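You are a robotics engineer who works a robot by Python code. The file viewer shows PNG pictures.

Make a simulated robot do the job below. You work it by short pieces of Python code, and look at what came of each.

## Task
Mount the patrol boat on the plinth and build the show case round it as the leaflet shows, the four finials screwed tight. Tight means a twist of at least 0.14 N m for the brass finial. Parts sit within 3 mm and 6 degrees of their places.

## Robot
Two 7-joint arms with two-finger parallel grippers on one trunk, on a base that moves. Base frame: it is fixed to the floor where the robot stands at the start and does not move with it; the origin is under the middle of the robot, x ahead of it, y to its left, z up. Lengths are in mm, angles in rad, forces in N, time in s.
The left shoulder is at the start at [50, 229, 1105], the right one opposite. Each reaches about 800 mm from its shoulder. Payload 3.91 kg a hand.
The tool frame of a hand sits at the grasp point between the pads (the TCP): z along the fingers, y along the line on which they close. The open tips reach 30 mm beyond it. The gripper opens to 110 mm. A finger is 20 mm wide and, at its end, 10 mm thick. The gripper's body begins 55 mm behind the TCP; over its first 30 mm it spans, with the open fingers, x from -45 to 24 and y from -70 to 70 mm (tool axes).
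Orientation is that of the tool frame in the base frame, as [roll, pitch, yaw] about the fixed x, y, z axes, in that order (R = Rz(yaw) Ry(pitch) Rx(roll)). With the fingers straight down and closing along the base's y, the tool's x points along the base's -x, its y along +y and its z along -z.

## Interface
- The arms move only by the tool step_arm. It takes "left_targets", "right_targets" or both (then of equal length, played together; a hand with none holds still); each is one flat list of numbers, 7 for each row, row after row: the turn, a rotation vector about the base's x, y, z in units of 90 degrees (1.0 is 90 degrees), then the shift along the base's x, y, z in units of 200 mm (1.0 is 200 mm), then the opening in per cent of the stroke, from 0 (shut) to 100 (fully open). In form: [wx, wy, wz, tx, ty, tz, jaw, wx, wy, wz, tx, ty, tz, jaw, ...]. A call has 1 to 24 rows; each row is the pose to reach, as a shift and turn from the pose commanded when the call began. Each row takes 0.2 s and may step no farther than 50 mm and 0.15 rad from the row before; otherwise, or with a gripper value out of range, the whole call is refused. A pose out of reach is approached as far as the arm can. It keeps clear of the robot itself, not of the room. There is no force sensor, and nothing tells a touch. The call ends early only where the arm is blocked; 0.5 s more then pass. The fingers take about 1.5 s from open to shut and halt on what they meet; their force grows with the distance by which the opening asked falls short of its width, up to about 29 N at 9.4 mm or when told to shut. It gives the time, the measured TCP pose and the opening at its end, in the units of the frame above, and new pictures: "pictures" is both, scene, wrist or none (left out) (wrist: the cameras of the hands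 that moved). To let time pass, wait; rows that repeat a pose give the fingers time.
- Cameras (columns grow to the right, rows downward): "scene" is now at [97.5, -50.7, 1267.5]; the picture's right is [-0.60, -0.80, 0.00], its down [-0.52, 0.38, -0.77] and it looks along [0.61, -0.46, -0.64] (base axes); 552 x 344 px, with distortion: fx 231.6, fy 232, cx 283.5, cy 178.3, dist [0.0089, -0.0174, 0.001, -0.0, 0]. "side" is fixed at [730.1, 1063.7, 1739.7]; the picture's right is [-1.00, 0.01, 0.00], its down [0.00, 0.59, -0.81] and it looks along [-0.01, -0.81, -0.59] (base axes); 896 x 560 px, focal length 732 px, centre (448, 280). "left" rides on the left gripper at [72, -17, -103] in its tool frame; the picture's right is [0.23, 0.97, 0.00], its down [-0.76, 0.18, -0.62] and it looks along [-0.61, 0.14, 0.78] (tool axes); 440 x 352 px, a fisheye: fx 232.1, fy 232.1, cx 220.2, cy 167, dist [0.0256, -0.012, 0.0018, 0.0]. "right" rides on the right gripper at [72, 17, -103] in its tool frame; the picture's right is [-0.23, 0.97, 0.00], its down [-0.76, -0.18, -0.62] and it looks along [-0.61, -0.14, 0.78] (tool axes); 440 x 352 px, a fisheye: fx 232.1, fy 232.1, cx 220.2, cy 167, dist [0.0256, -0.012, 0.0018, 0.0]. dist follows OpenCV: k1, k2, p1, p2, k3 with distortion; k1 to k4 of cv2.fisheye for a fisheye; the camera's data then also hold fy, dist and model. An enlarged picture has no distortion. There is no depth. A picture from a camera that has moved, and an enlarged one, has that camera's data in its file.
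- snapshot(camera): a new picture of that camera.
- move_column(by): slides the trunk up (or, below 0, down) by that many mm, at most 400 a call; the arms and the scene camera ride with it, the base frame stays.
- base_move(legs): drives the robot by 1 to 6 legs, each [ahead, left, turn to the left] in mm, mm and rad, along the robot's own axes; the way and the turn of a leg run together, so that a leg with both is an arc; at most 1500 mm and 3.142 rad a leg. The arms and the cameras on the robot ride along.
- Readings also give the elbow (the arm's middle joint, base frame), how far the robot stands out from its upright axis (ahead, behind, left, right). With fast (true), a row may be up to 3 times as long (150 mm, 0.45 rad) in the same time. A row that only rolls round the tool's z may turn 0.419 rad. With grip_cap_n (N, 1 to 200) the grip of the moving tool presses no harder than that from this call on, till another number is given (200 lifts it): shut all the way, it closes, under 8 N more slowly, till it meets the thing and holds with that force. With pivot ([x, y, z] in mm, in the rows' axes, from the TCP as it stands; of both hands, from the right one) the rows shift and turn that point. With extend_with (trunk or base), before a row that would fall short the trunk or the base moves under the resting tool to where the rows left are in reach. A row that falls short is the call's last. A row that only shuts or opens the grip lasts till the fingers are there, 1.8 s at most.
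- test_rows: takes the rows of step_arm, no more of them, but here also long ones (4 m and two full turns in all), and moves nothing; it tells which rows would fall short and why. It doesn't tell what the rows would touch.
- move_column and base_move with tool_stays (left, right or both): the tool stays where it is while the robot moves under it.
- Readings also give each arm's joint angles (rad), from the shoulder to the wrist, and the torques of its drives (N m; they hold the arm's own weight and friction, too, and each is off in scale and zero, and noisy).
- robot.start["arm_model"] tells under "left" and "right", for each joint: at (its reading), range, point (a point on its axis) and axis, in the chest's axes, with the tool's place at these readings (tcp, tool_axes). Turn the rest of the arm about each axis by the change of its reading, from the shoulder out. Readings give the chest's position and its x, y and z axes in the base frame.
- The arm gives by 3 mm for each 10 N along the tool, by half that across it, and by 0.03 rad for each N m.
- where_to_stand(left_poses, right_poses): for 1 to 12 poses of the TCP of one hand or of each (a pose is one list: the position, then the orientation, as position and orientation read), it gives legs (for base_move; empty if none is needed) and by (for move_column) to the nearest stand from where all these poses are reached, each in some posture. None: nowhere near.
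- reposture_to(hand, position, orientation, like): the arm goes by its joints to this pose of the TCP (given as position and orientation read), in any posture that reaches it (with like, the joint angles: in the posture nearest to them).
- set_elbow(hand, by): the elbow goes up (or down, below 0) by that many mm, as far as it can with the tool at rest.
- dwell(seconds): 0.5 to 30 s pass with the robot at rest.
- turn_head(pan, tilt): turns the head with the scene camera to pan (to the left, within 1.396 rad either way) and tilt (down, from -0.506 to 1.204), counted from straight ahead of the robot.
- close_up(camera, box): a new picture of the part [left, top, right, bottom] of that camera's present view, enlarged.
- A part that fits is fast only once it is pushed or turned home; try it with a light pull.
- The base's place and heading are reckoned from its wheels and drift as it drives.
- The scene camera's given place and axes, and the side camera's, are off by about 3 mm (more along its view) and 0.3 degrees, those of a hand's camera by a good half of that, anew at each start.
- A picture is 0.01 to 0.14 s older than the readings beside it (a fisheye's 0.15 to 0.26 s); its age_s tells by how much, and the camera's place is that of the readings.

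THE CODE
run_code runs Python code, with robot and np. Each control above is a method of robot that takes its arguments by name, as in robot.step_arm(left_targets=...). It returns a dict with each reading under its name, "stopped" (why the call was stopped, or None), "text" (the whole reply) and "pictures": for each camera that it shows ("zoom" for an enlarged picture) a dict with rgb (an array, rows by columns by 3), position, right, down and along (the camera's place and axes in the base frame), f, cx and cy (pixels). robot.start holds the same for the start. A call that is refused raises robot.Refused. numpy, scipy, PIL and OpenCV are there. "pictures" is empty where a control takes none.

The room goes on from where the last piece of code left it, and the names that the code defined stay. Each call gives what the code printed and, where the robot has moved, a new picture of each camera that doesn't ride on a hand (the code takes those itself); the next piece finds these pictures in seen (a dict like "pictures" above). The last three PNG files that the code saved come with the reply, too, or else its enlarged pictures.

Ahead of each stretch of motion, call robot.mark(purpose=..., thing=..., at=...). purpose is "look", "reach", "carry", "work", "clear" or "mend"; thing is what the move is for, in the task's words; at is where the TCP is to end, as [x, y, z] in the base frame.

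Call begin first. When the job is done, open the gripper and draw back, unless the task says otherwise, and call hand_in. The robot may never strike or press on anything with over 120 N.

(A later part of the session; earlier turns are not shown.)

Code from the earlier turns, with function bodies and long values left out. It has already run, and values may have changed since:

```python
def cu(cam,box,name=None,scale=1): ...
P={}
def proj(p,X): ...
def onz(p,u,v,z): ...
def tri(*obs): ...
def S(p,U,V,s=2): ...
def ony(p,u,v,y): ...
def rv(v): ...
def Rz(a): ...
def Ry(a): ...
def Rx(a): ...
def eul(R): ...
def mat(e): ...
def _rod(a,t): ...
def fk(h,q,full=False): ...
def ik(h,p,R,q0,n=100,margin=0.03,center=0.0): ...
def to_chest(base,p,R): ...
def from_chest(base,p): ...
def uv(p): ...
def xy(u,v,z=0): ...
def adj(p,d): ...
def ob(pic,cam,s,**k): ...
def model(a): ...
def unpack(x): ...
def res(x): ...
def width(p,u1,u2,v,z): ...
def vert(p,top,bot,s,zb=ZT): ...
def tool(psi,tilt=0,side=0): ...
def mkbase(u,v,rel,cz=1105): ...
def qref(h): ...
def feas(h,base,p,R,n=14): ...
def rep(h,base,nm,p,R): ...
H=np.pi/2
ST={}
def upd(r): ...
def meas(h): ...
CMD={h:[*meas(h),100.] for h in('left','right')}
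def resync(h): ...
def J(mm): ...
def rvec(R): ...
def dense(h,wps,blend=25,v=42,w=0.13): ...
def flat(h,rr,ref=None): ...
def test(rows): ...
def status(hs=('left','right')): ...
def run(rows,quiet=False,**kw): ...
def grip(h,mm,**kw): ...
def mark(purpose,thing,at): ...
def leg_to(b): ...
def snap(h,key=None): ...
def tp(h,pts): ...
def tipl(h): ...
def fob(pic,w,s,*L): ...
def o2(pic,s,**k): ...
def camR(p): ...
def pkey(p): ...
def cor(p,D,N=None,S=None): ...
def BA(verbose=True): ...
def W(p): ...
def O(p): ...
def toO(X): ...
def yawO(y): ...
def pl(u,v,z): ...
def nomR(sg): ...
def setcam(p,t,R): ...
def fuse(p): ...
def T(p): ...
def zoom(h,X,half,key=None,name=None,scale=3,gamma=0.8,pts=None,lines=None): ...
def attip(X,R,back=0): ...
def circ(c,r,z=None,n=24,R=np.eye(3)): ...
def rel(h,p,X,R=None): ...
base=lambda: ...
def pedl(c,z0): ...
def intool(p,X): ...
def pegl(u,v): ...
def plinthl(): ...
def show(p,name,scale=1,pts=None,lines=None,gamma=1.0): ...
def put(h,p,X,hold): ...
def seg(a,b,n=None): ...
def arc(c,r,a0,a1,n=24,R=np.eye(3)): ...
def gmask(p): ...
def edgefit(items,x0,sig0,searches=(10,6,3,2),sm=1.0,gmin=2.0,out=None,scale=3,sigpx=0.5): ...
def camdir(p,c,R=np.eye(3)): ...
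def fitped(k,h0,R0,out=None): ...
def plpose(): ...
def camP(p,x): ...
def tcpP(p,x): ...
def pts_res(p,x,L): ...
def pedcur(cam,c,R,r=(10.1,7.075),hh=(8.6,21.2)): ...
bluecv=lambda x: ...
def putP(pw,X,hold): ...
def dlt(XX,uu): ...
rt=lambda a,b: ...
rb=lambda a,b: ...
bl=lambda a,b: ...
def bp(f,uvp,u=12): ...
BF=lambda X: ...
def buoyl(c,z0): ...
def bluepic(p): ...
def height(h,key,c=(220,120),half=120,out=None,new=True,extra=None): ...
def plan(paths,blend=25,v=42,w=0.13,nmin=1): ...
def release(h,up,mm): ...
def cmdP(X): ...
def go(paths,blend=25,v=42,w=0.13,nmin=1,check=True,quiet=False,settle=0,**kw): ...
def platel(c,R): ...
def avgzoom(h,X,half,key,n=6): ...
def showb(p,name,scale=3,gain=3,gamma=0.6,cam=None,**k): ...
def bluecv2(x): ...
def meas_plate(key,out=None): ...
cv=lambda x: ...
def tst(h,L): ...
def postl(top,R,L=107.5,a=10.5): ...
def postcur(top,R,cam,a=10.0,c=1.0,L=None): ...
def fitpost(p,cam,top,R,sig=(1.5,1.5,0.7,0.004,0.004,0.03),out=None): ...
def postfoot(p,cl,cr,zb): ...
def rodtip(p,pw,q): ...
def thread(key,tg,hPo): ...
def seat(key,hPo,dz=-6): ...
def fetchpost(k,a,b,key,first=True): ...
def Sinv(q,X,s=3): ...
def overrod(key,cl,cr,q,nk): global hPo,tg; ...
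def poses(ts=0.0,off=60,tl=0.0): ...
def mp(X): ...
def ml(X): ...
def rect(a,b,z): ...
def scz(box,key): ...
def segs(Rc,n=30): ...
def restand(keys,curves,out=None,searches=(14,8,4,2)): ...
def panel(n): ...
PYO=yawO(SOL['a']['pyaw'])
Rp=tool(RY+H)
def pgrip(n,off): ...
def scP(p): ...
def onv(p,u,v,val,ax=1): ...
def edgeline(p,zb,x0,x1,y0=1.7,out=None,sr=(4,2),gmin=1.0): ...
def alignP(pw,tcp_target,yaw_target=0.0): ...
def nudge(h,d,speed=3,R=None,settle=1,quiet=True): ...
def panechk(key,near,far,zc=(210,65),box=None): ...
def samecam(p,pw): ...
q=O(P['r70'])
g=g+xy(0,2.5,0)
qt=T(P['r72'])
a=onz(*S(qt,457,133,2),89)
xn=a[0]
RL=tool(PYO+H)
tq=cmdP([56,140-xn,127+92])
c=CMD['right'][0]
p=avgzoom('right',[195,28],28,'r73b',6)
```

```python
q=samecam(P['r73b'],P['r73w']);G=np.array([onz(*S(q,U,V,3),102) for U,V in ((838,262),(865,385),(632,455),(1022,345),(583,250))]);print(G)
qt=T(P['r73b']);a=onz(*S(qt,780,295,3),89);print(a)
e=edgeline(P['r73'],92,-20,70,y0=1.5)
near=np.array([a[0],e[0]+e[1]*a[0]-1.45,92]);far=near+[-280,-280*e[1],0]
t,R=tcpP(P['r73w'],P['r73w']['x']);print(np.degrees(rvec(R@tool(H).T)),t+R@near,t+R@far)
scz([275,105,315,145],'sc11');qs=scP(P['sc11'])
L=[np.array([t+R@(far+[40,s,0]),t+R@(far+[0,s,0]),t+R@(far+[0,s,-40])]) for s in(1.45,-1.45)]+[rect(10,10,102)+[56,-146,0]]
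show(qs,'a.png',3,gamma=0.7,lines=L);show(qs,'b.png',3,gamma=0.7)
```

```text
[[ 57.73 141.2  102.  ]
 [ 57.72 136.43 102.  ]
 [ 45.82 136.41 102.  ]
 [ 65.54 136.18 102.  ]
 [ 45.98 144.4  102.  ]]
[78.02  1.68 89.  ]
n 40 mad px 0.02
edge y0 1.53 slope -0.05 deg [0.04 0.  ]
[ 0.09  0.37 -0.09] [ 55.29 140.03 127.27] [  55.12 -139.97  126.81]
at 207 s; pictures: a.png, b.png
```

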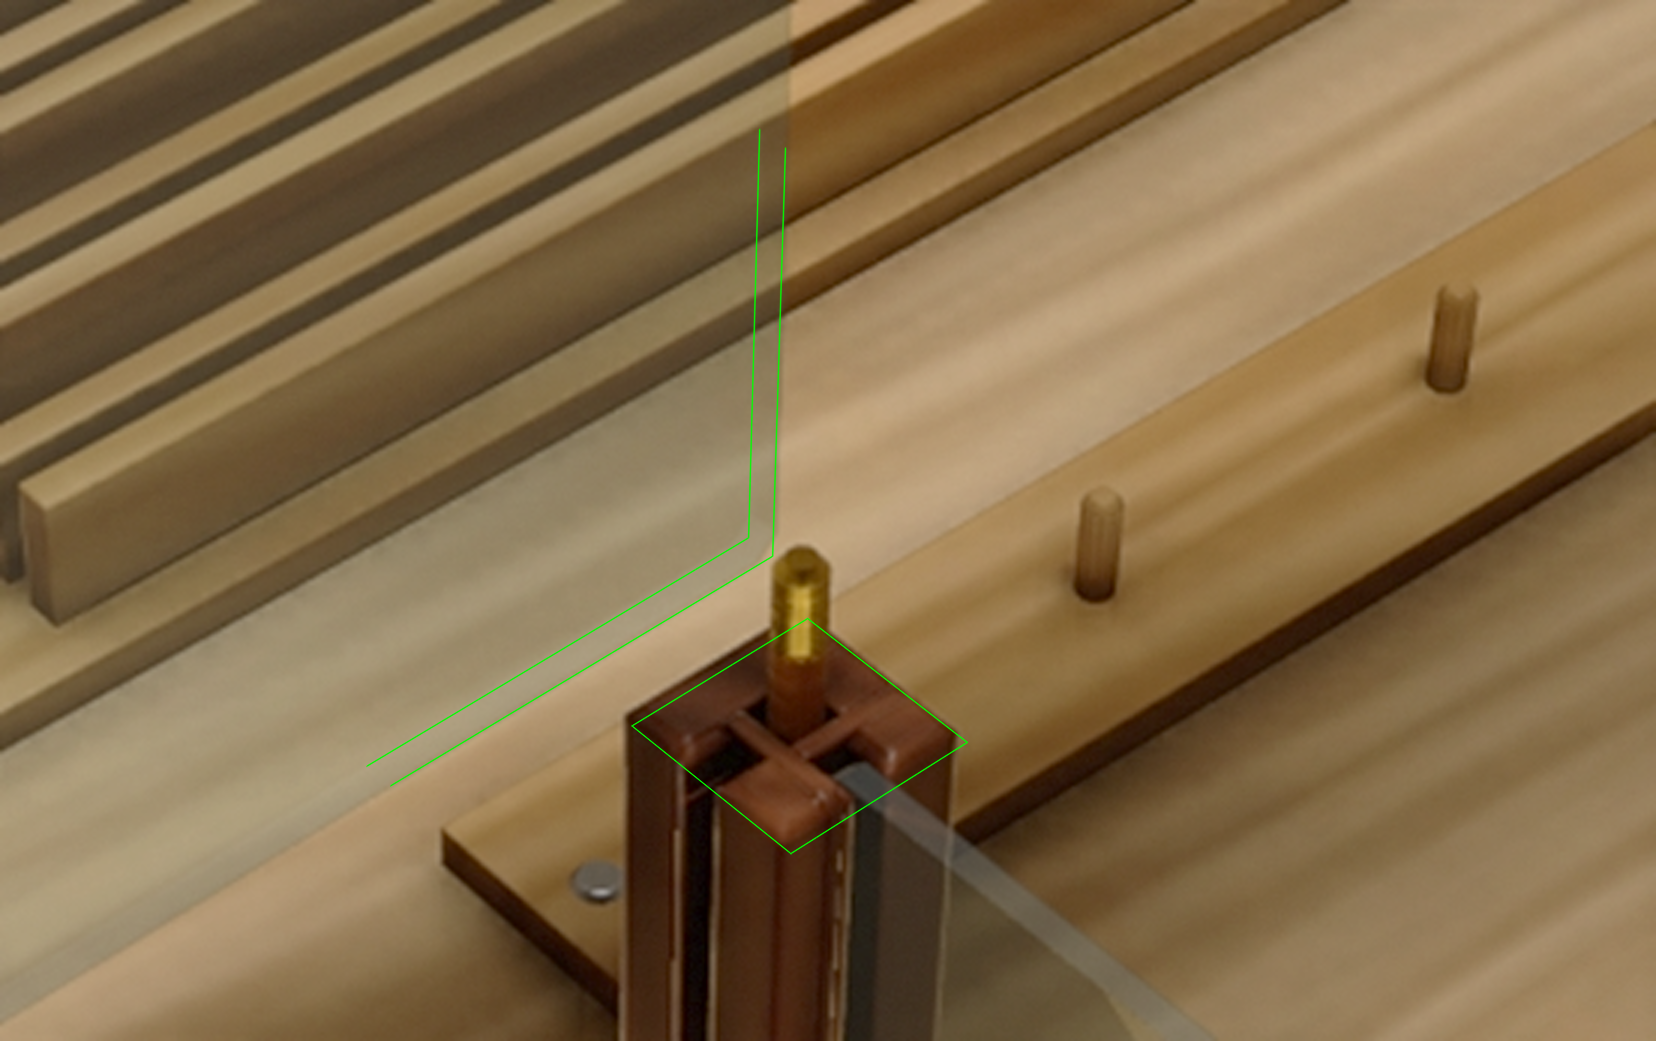

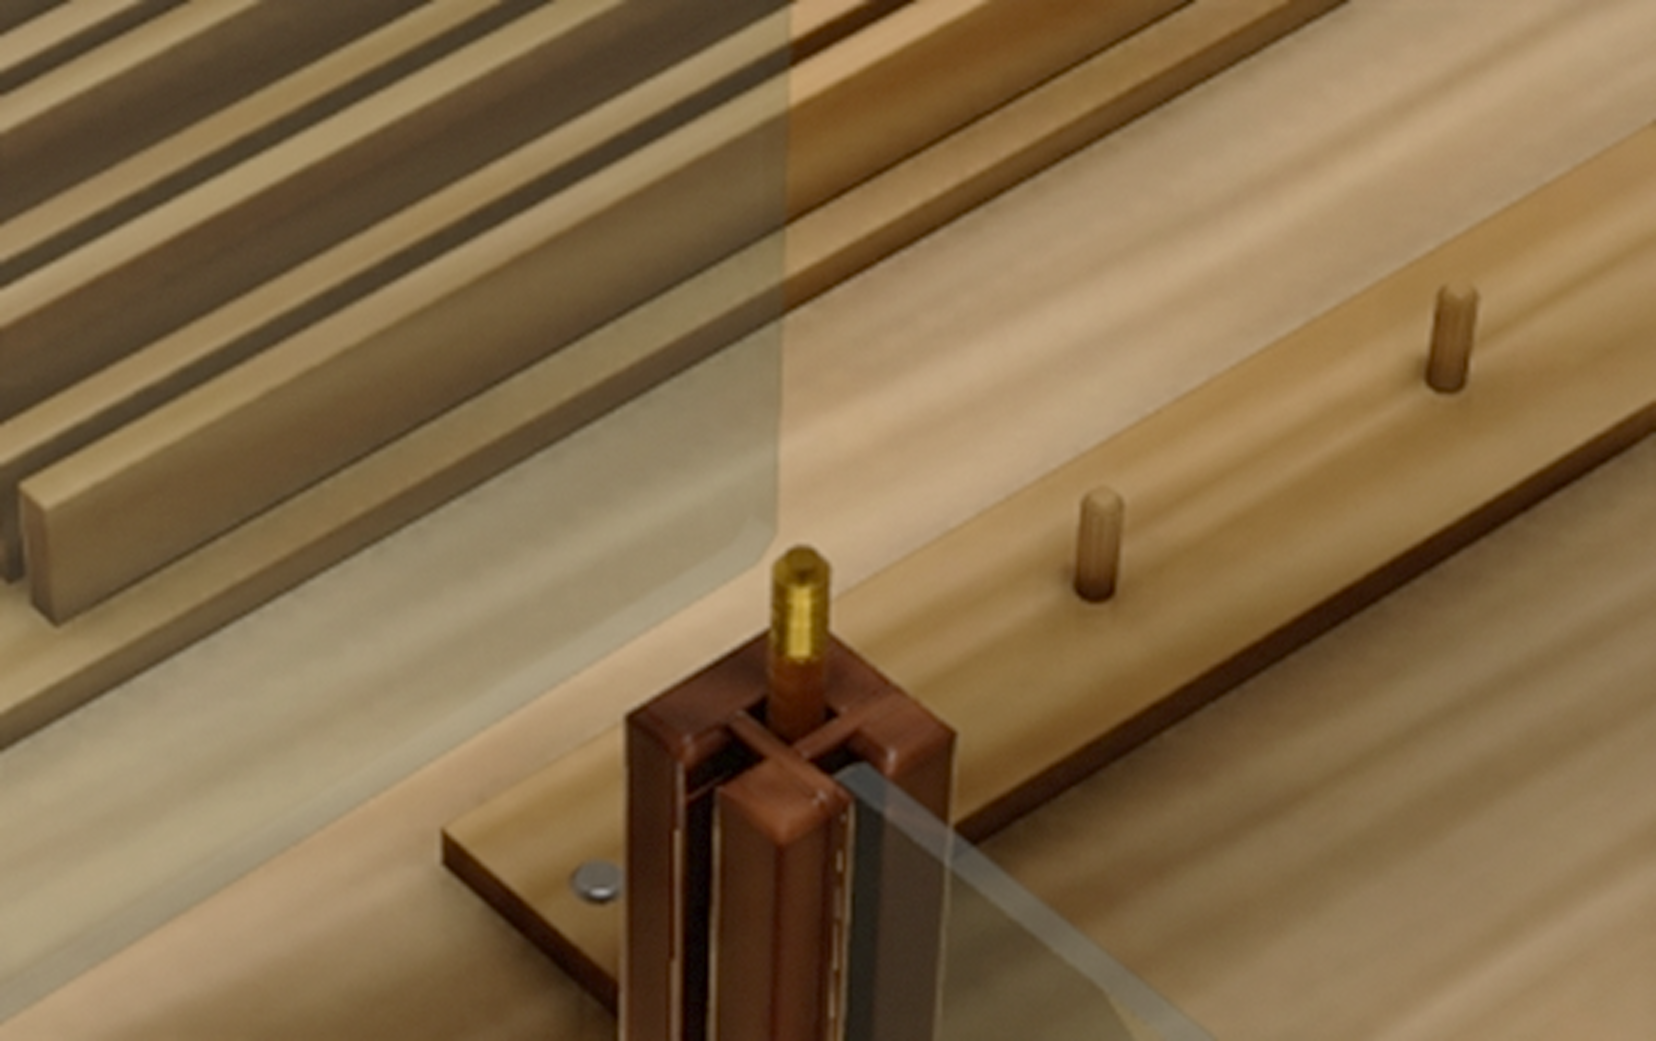

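```python
print('rod tip model px',Sinv(qs,np.array([56,-146,120.3])),'thread start',Sinv(qs,np.array([56,-146,110.])))
X0=np.array([56,-146,110.]);Jm=np.array([Sinv(qs,X0+d)-Sinv(qs,X0) for d in np.eye(3)]);print(Jm)
for z in(102,103,104): print(z,[Sinv(qs,np.array([56+a,-146+b,z])).round(0) for a,b in((10,10),(-10,-10),(-10,10))])
# the pane's edges in the head picture
def fitpane(qs,p,t,R,out=None):
    f=lambda x:[seg(t+R@(far+[6,-1.45,0])+[x[0],0,0],t+R@(far+[60,-1.45,0])+[x[0],0,0],30),seg(t+R@(far+[0,-1.45,-8])+[x[0],x[1],0],t+R@(far+[0,-1.45,-55])+[x[0],x[1],0],30)]
    x,sd=edgefit([(p,lambda x:qs,f,False)],[0,0],[2,2],searches=(5,2),gmin=1,out=[out]);return x
print(fitpane(qs,P['sc11'],t,R,'a.png'))
# pane length from the rack picture
q6=W(P['sc6']);print([uv(onz(*S(q6,U,V,3),z)).round(1) for U,V,z in((389,487,867),(1168,137,867),(544,494,867),(846,354,867))])
```

```text
rod tip model px [805.79 568.59] thread start [801.87 662.71]
[[-8.06 -6.3 ]
 [-8.92  5.48]
 [ 0.37 -9.  ]]
102 [array([632., 725.]), array([967., 742.]), array([790., 853.])]
103 [array([632., 717.]), array([967., 733.]), array([791., 844.])]
104 [array([632., 708.]), array([968., 724.]), array([791., 836.])]
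n 56 mad px 0.24
[-0.18 -0.2 ]
[array([ 842.5, -462.8,  867. ]), array([ 843.5, -742.6,  867. ]), array([ 814.5, -492.5,  867. ]), array([ 814.9, -593.9,  867. ])]
at 207 s; pictures: a.png
```

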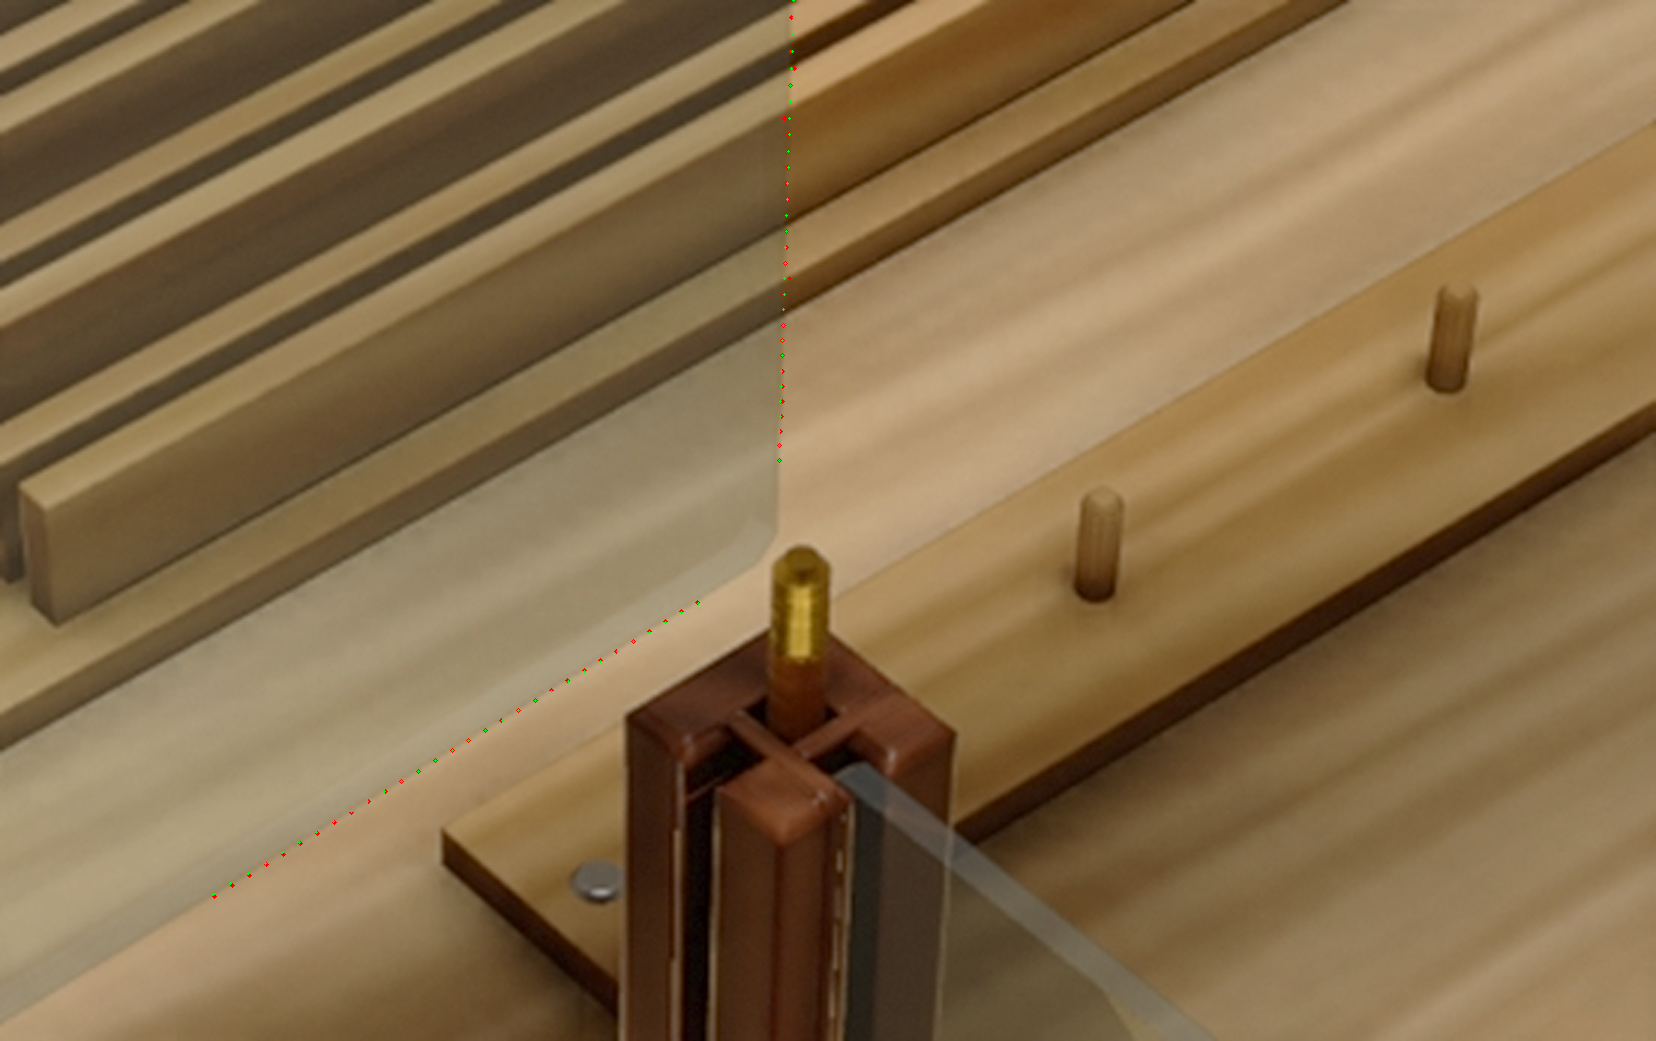

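```python
def alignN(pw,near,near_t,Rt):
    t,R=tcpP(pw,pw['x']);Rw=plpose()[1]
    return pw['cmd'][0]+Rw@(np.array(near_t,float)-Rt@near-t),Rw@Rt@R.T@Rw.T@pw['cmd'][1]
def longchk(key,box,ux):
    t,R=height('right',key+'w');print(np.degrees(rvec(R@tool(H).T)),'near',t+R@near,'far',t+R@far)
    p=avgzoom('right',[195,28],28,key+'b',4);showb(p,'c.png',2,gain=1.0,gamma=0.8)
    p=scz(box,key+'s');acc=p['rgb'].astype(float)
    for i in range(3): acc+=cu('scene',box)['rgb']
    p['rgb']=acc/4;showb(p,'b.png',3,gain=1.2,gamma=0.7,cam=W(p));return t,R
Rt=Rz(np.radians(-0.09+0.28))@Rx(0.0016+0.009)@tool(H)
c,Rc=alignN(P['r73w'],near,[55.75,140.0,109.0],Rt);print(c-CMD['right'][0])
go({'right':[(c+[0,0,11],Rc,None,7),(c,Rc,None,7)]},blend=3,settle=1)
t,R=longchk('r74',[281,122,305,142],56)
```

```text
[  0.16  -0.88 -18.97]
right p [ 570.4 -332.3  981.6] err [ 0.08 -1.82 -1.91] rot [ 0.1  -0.14 -0.16] w 2.4 q [ 1.92  0.62 -1.69  2.09 -1.29  1.49 -0.14] elbow uv [ 561. -542. 1188.] tq [11.93 -0.63  5.95 -1.09  0.04 -0.05  0.13]
t 208.3 base [227.1, -191.4, -0.132] chest [230.4, -192.2, 1098.5]
n 138 mad px 0.11
n 140 mad px 0.14
r74w tcp in plinth [ 55.62  60.52 199.87] vs cmd [-0.63 -0.69 -0.16] corr [-0.84  1.05  1.18] [ 0.09  0.02 -0.08] [0.4  0.39 0.5 ]
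[ 0.72 -0.5  -0.01] near [ 56.45 139.69 108.87] far [  56.67 -140.29  105.33]
at 208 s; pictures: scene, side, c.png, b.png
```

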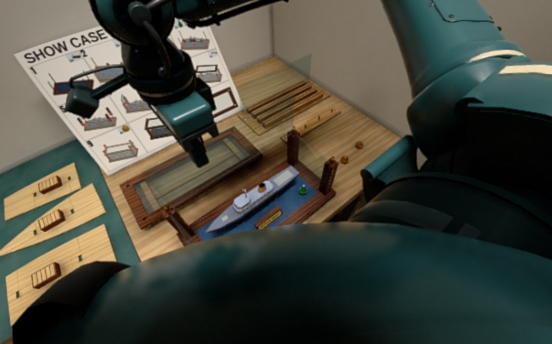

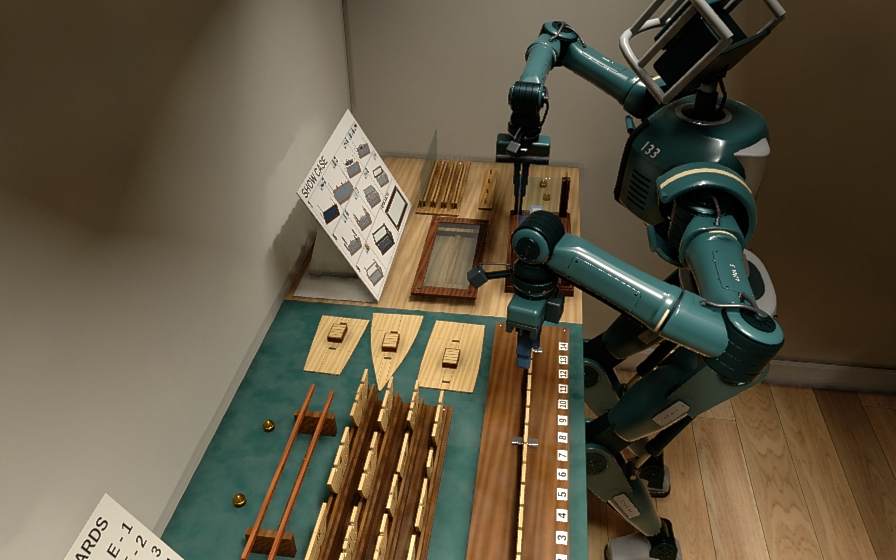

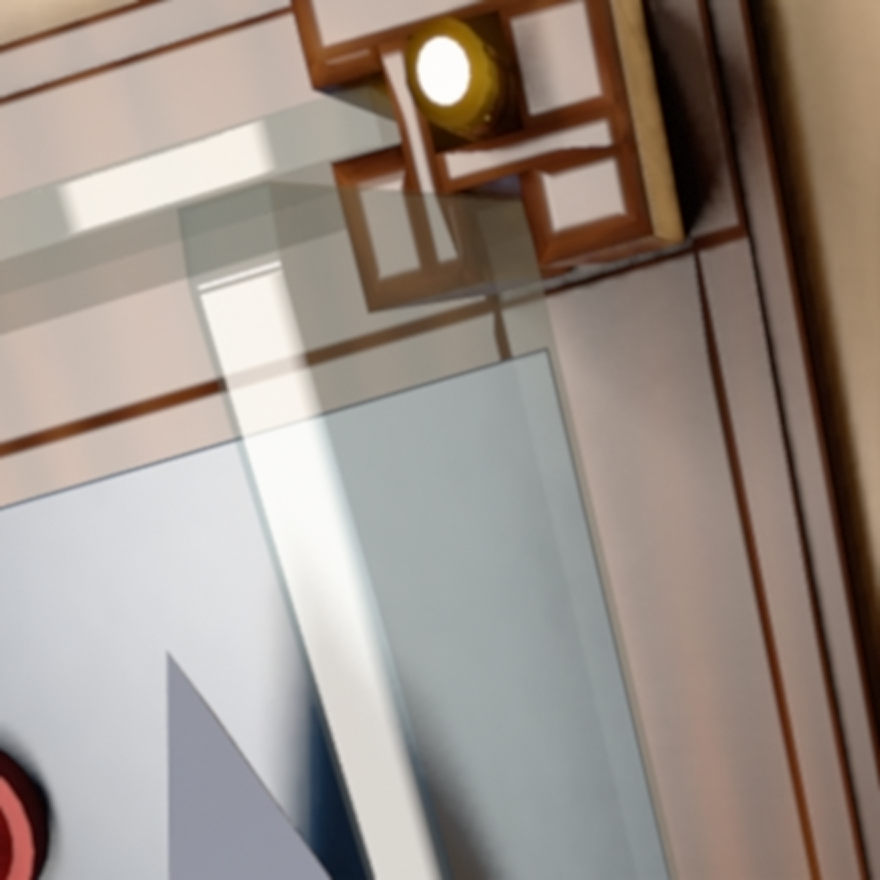

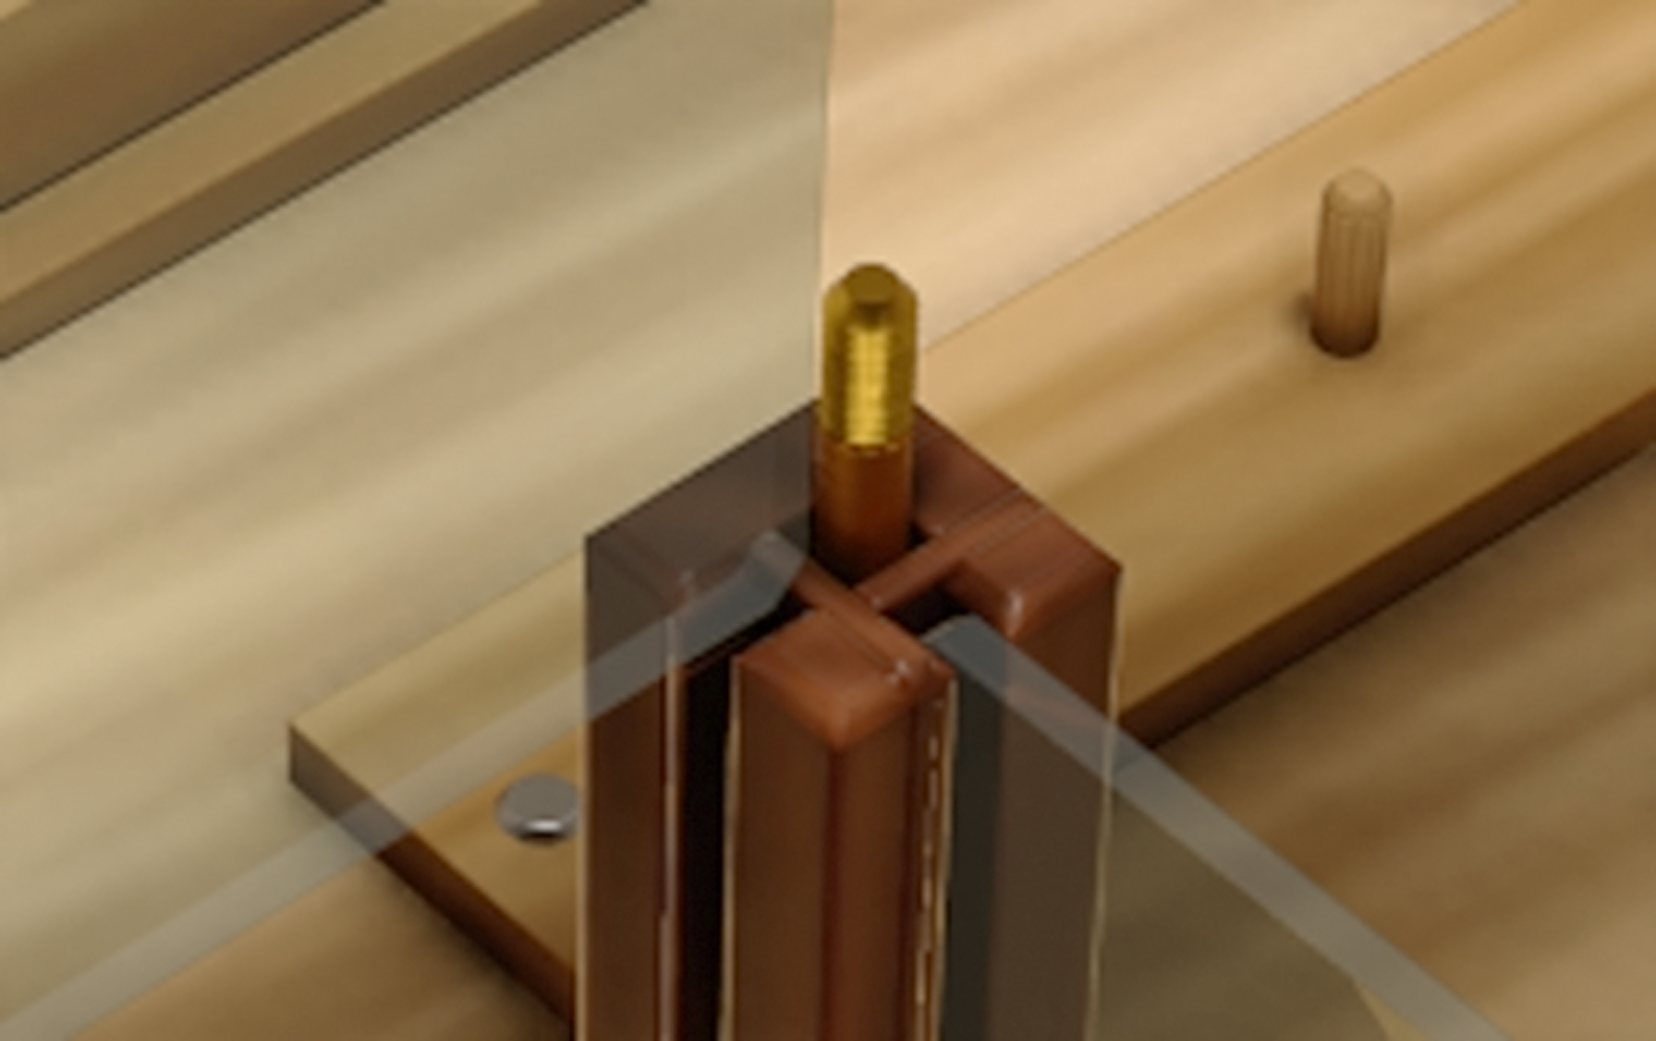

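```python
mark('work','long pane',cmdP([56,62,92]))
nudge('right',[0,0.2,-3.6],2,quiet=False)
t,R=longchk('r75',[281,122,305,142],56)
```

```text
right p [ 569.  -330.6  979.2] err [-1.34 -0.32 -0.71] rot [-0.01 -0.12 -0.16] w 2.4 q [ 1.91  0.61 -1.7   2.1  -1.3   1.49 -0.13] elbow uv [ 563. -543. 1185.] tq [11.62 -1.6   5.85 -1.49  0.05 -0.01  0.11]
t 209.2 base [227.1, -191.4, -0.132] chest [230.4, -192.2, 1098.5]
n 137 mad px 0.09
n 138 mad px 0.14
r75w tcp in plinth [ 55.05  60.86 194.89] vs cmd [-1.2  -0.55 -1.53] corr [-0.46  0.04 -1.09] [ 0.05 -0.   -0.05] [0.39 0.39 0.48]
[ 0.63 -0.46  0.02] near [ 55.78 139.88 103.76] far [  56.13 -140.1   100.68]
at 209 s; pictures: scene, side, c.png, b.png
```

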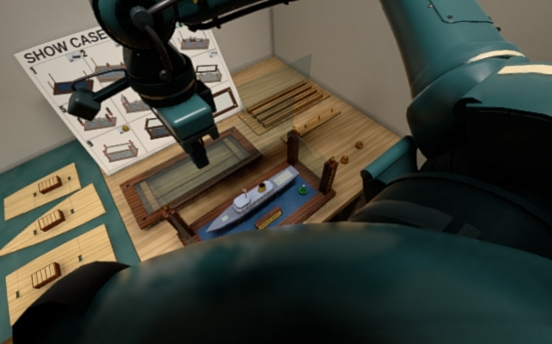

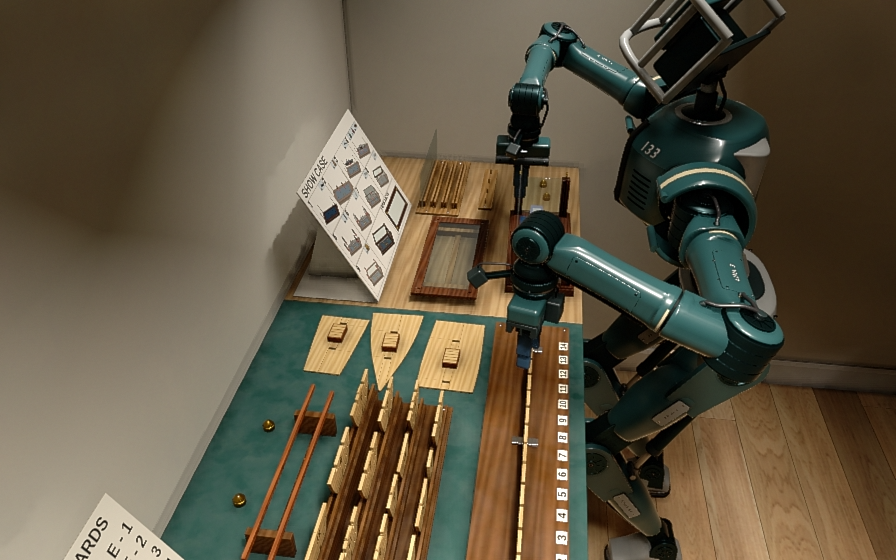

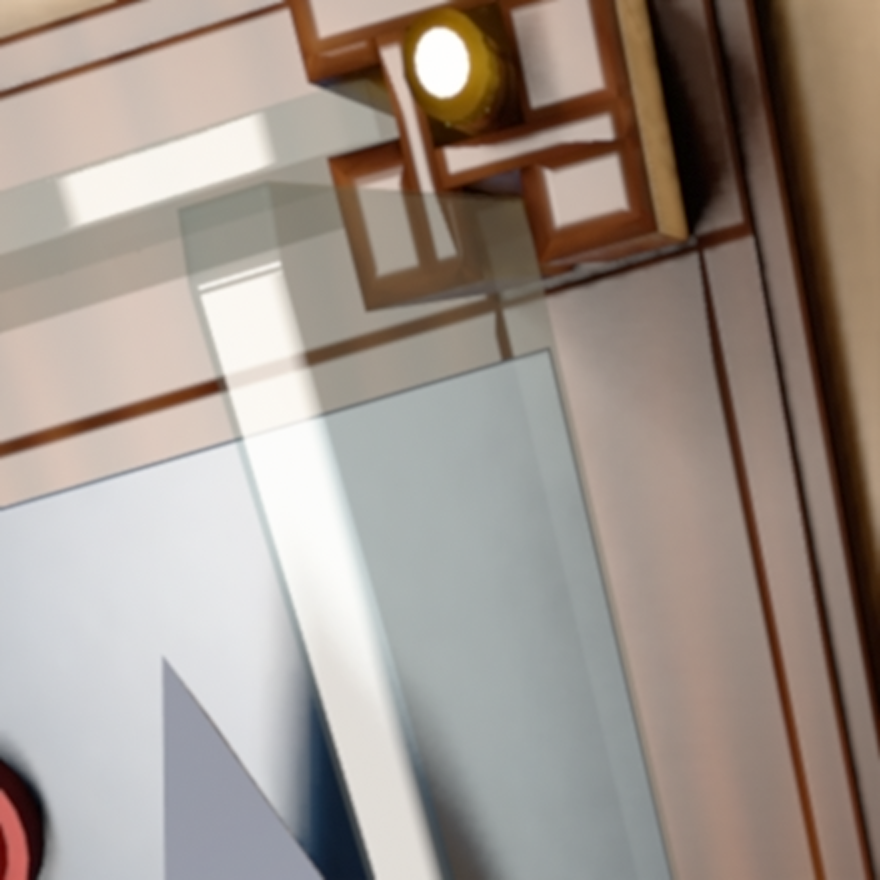

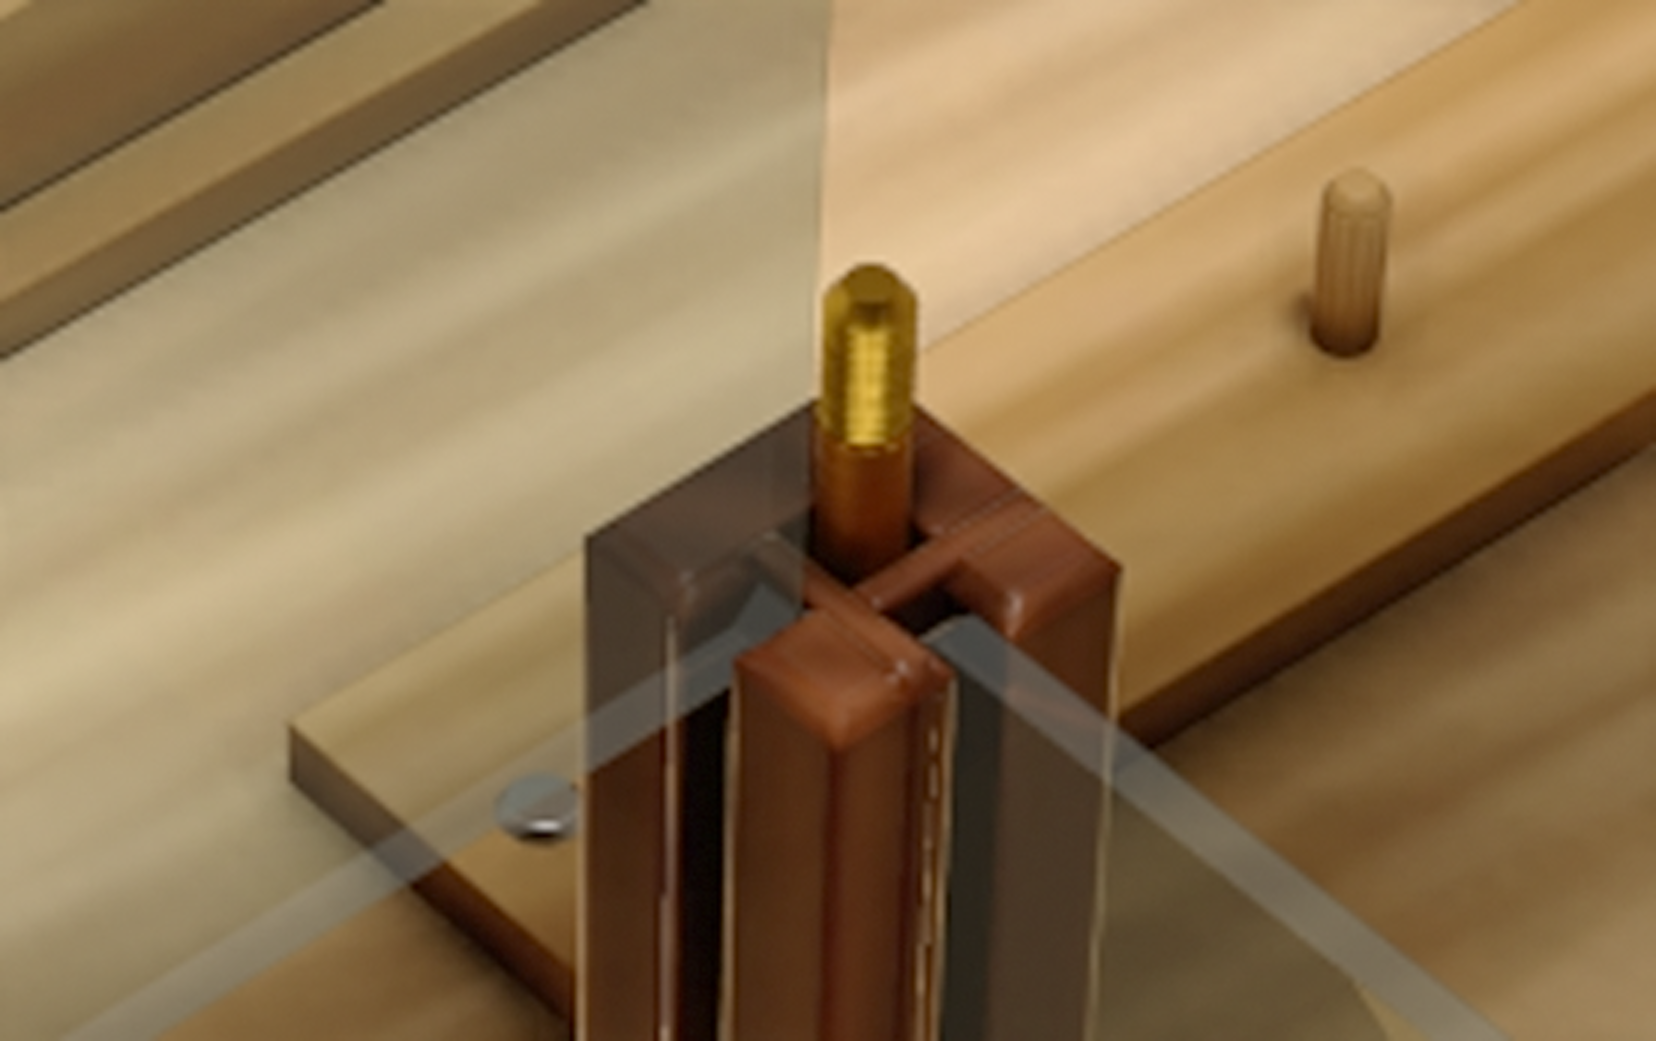

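```python
pw=P['r75w'];t,R=tcpP(pw,pw['x']);n0=t+R@near
R1=Rz(np.radians(0.1))@R
c1,Rc1=alignN(pw,near,n0+[-0.65,0,-0.4],R1)
R2=Rx(np.radians(-0.5))@R1
c2,Rc2=alignN(pw,near,n0+[-0.65,0.1,-8],R2)
go({'right':[(c1,Rc1,None,1),(c2,Rc2,None,2.5)]},blend=0.2)
t,R=longchk('r76',[281,122,305,142],56)
```

```text
right p [ 570.1 -331.7  971. ] err [ 0.17 -2.37 -1.6 ] rot [0.3  0.24 0.14] w 2.4 q [ 1.9   0.61 -1.7   2.1  -1.31  1.48 -0.14] elbow uv [ 564. -543. 1183.] tq [11.85 -0.63  5.7  -0.84  0.05 -0.02  0.1 ]
t 210.3 base [227.1, -191.4, -0.132] chest [230.4, -192.3, 1098.5]
n 137 mad px 0.11
n 139 mad px 0.11
r76w tcp in plinth [ 55.27  61.73 188.94] vs cmd [-0.48 -0.58 -0.17] corr [-1.08  0.7   0.6 ] [ 0.03  0.02 -0.06] [0.37 0.37 0.4 ]
[ 0.34 -0.09  0.43] near [ 54.83 140.3   97.41] far [  57.2  -139.69   95.73]
at 210 s; pictures: scene, side, c.png, b.png
```

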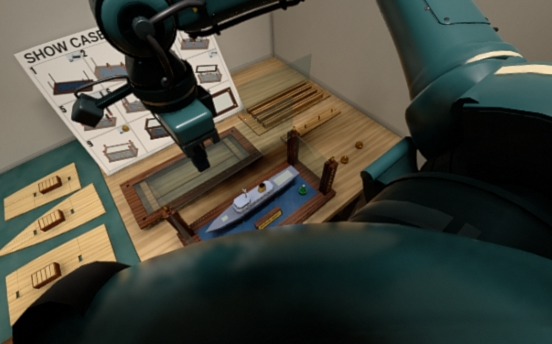

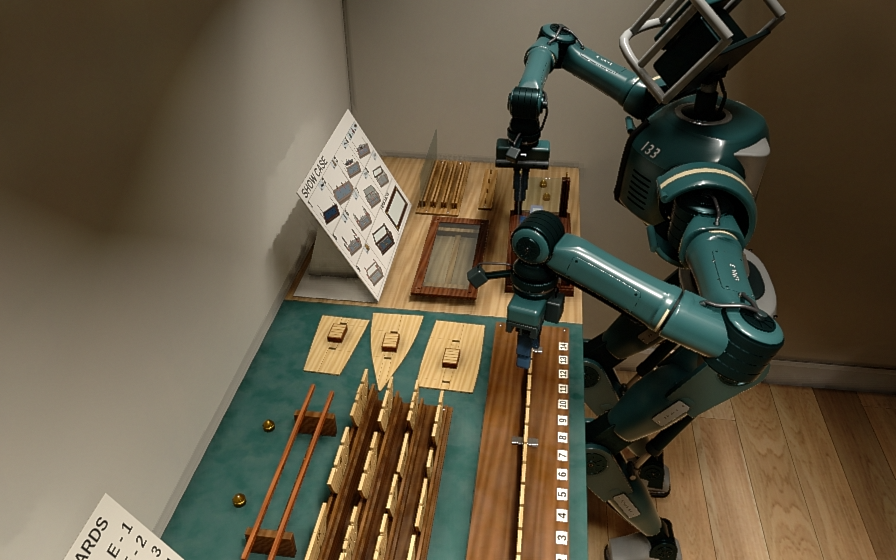

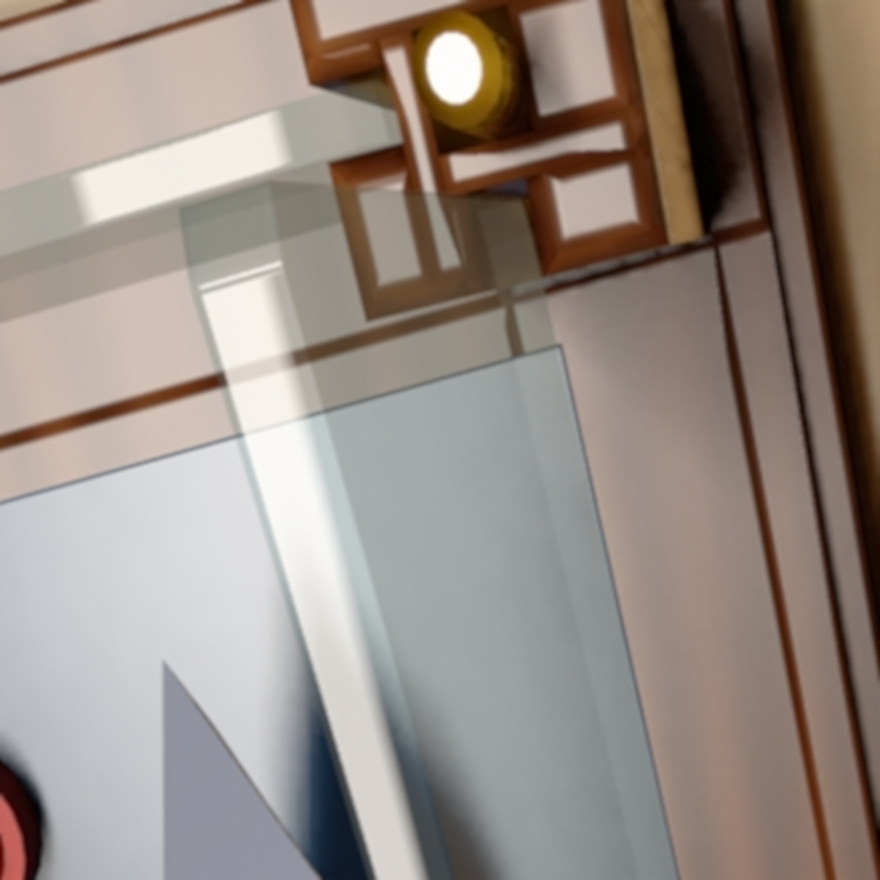

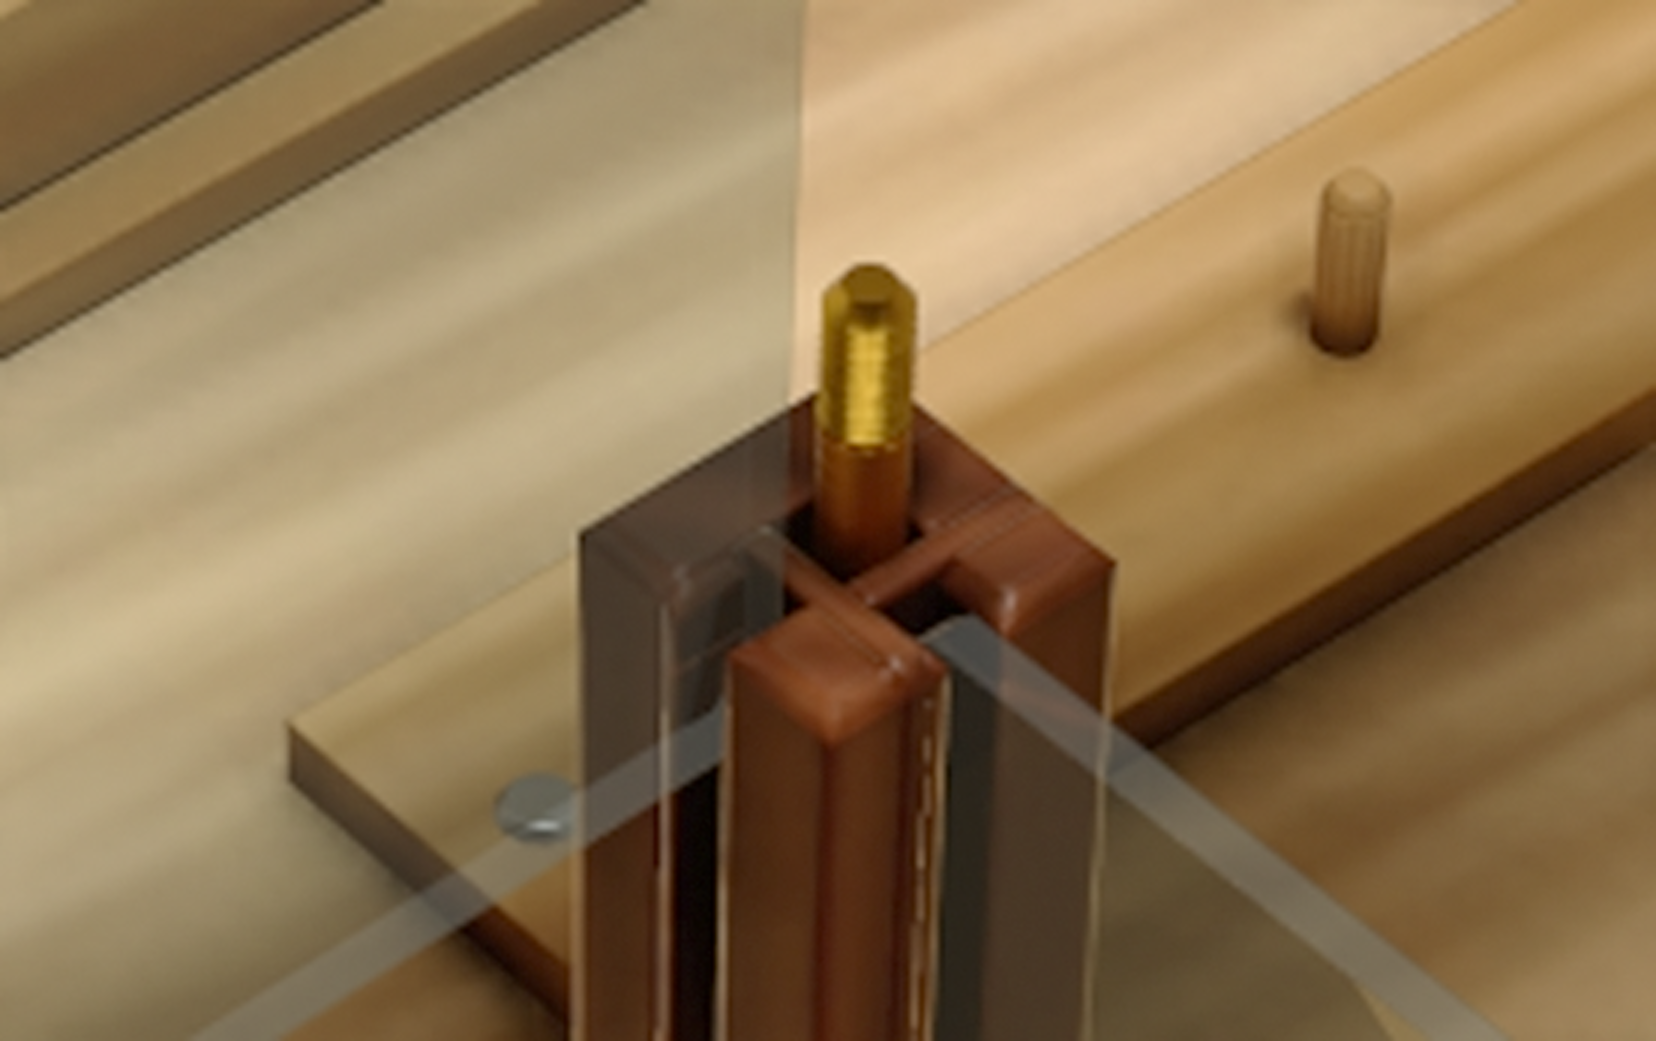

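```python
pw=P['r76w'];t,R=tcpP(pw,pw['x']);n0=t+R@near
R2=Rz(np.radians(-0.25))@Rx(np.radians(-0.25))@R
c,Rc=alignN(pw,near,[55.8,140.1,n0[2]],R2)
go({'right':[(c+[0,0,-15],Rc,None,8),(c+[0,0,-92],Rc,None,18),(c+[0,0,-97],Rc,None,4)]},blend=1)
t,R=height('right','r77w');print('near',t+R@near,'far',t+R@far)
if (t+R@near)[2]<2.5:
    nudge('right',[0,0,-4.5],2.5,settle=0,quiet=False)
    t,R=height('right','r78w');print('near',t+R@near,'far',t+R@far)
p=avgzoom('right',[195,60],60,'r78',2);showb(p,'a.png',2,gain=1.2)
scz([270,115,350,195],'sc12');show(W(P['sc12']),'b.png',2,gamma=0.7)
```

```text
right p [ 569.6 -329.9  876.4] err [-0.98 -0.7   0.46] rot [ 0.27 -0.22 -0.01] w 2.4 q [ 1.74  0.58 -1.86  2.11 -1.56  1.33 -0.08] elbow uv [ 577. -532. 1139.] tq [10.57 -0.82  4.89  0.37 -0.2  -0.24  0.05]
t 212.4 base [227.1, -191.4, -0.132] chest [228.7, -192.9, 1097.7]
n 112 mad px 0.07
n 114 mad px 0.18
r77w tcp in plinth [55.94 61.75 92.65] vs cmd [-0.43 -0.76  0.2 ] corr [-0.04  0.07 -0.61] [-0.21  0.01  0.12] [0.18 0.2  0.31]
near [ 56.43 139.49   0.42] far [  57.88 -140.51    1.27]
right p [ 569.6 -329.8  876.3] err [-0.98 -0.6   4.86] rot [ 0.27 -0.22 -0.01] w 2.4 q [ 1.74  0.58 -1.86  2.11 -1.56  1.33 -0.08] elbow uv [ 577. -532. 1139.] tq [ 7.41 -2.61  2.22 -0.34 -0.4  -0.52  0.  ]
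t 213.2 base [227.1, -191.4, -0.132] chest [228.2, -192.8, 1097.8]
n 112 mad px 0.07
n 114 mad px 0.17
r78w tcp in plinth [55.93 61.81 92.2 ] vs cmd [-0.44 -0.7   4.25] corr [-0.02  0.06 -0.94] [-0.13  0.    0.13] [0.18 0.2  0.31]
near [ 56.49 139.74   0.13] far [  57.92 -140.26    0.41]
at 213 s; pictures: scene, side, a.png, b.png
```

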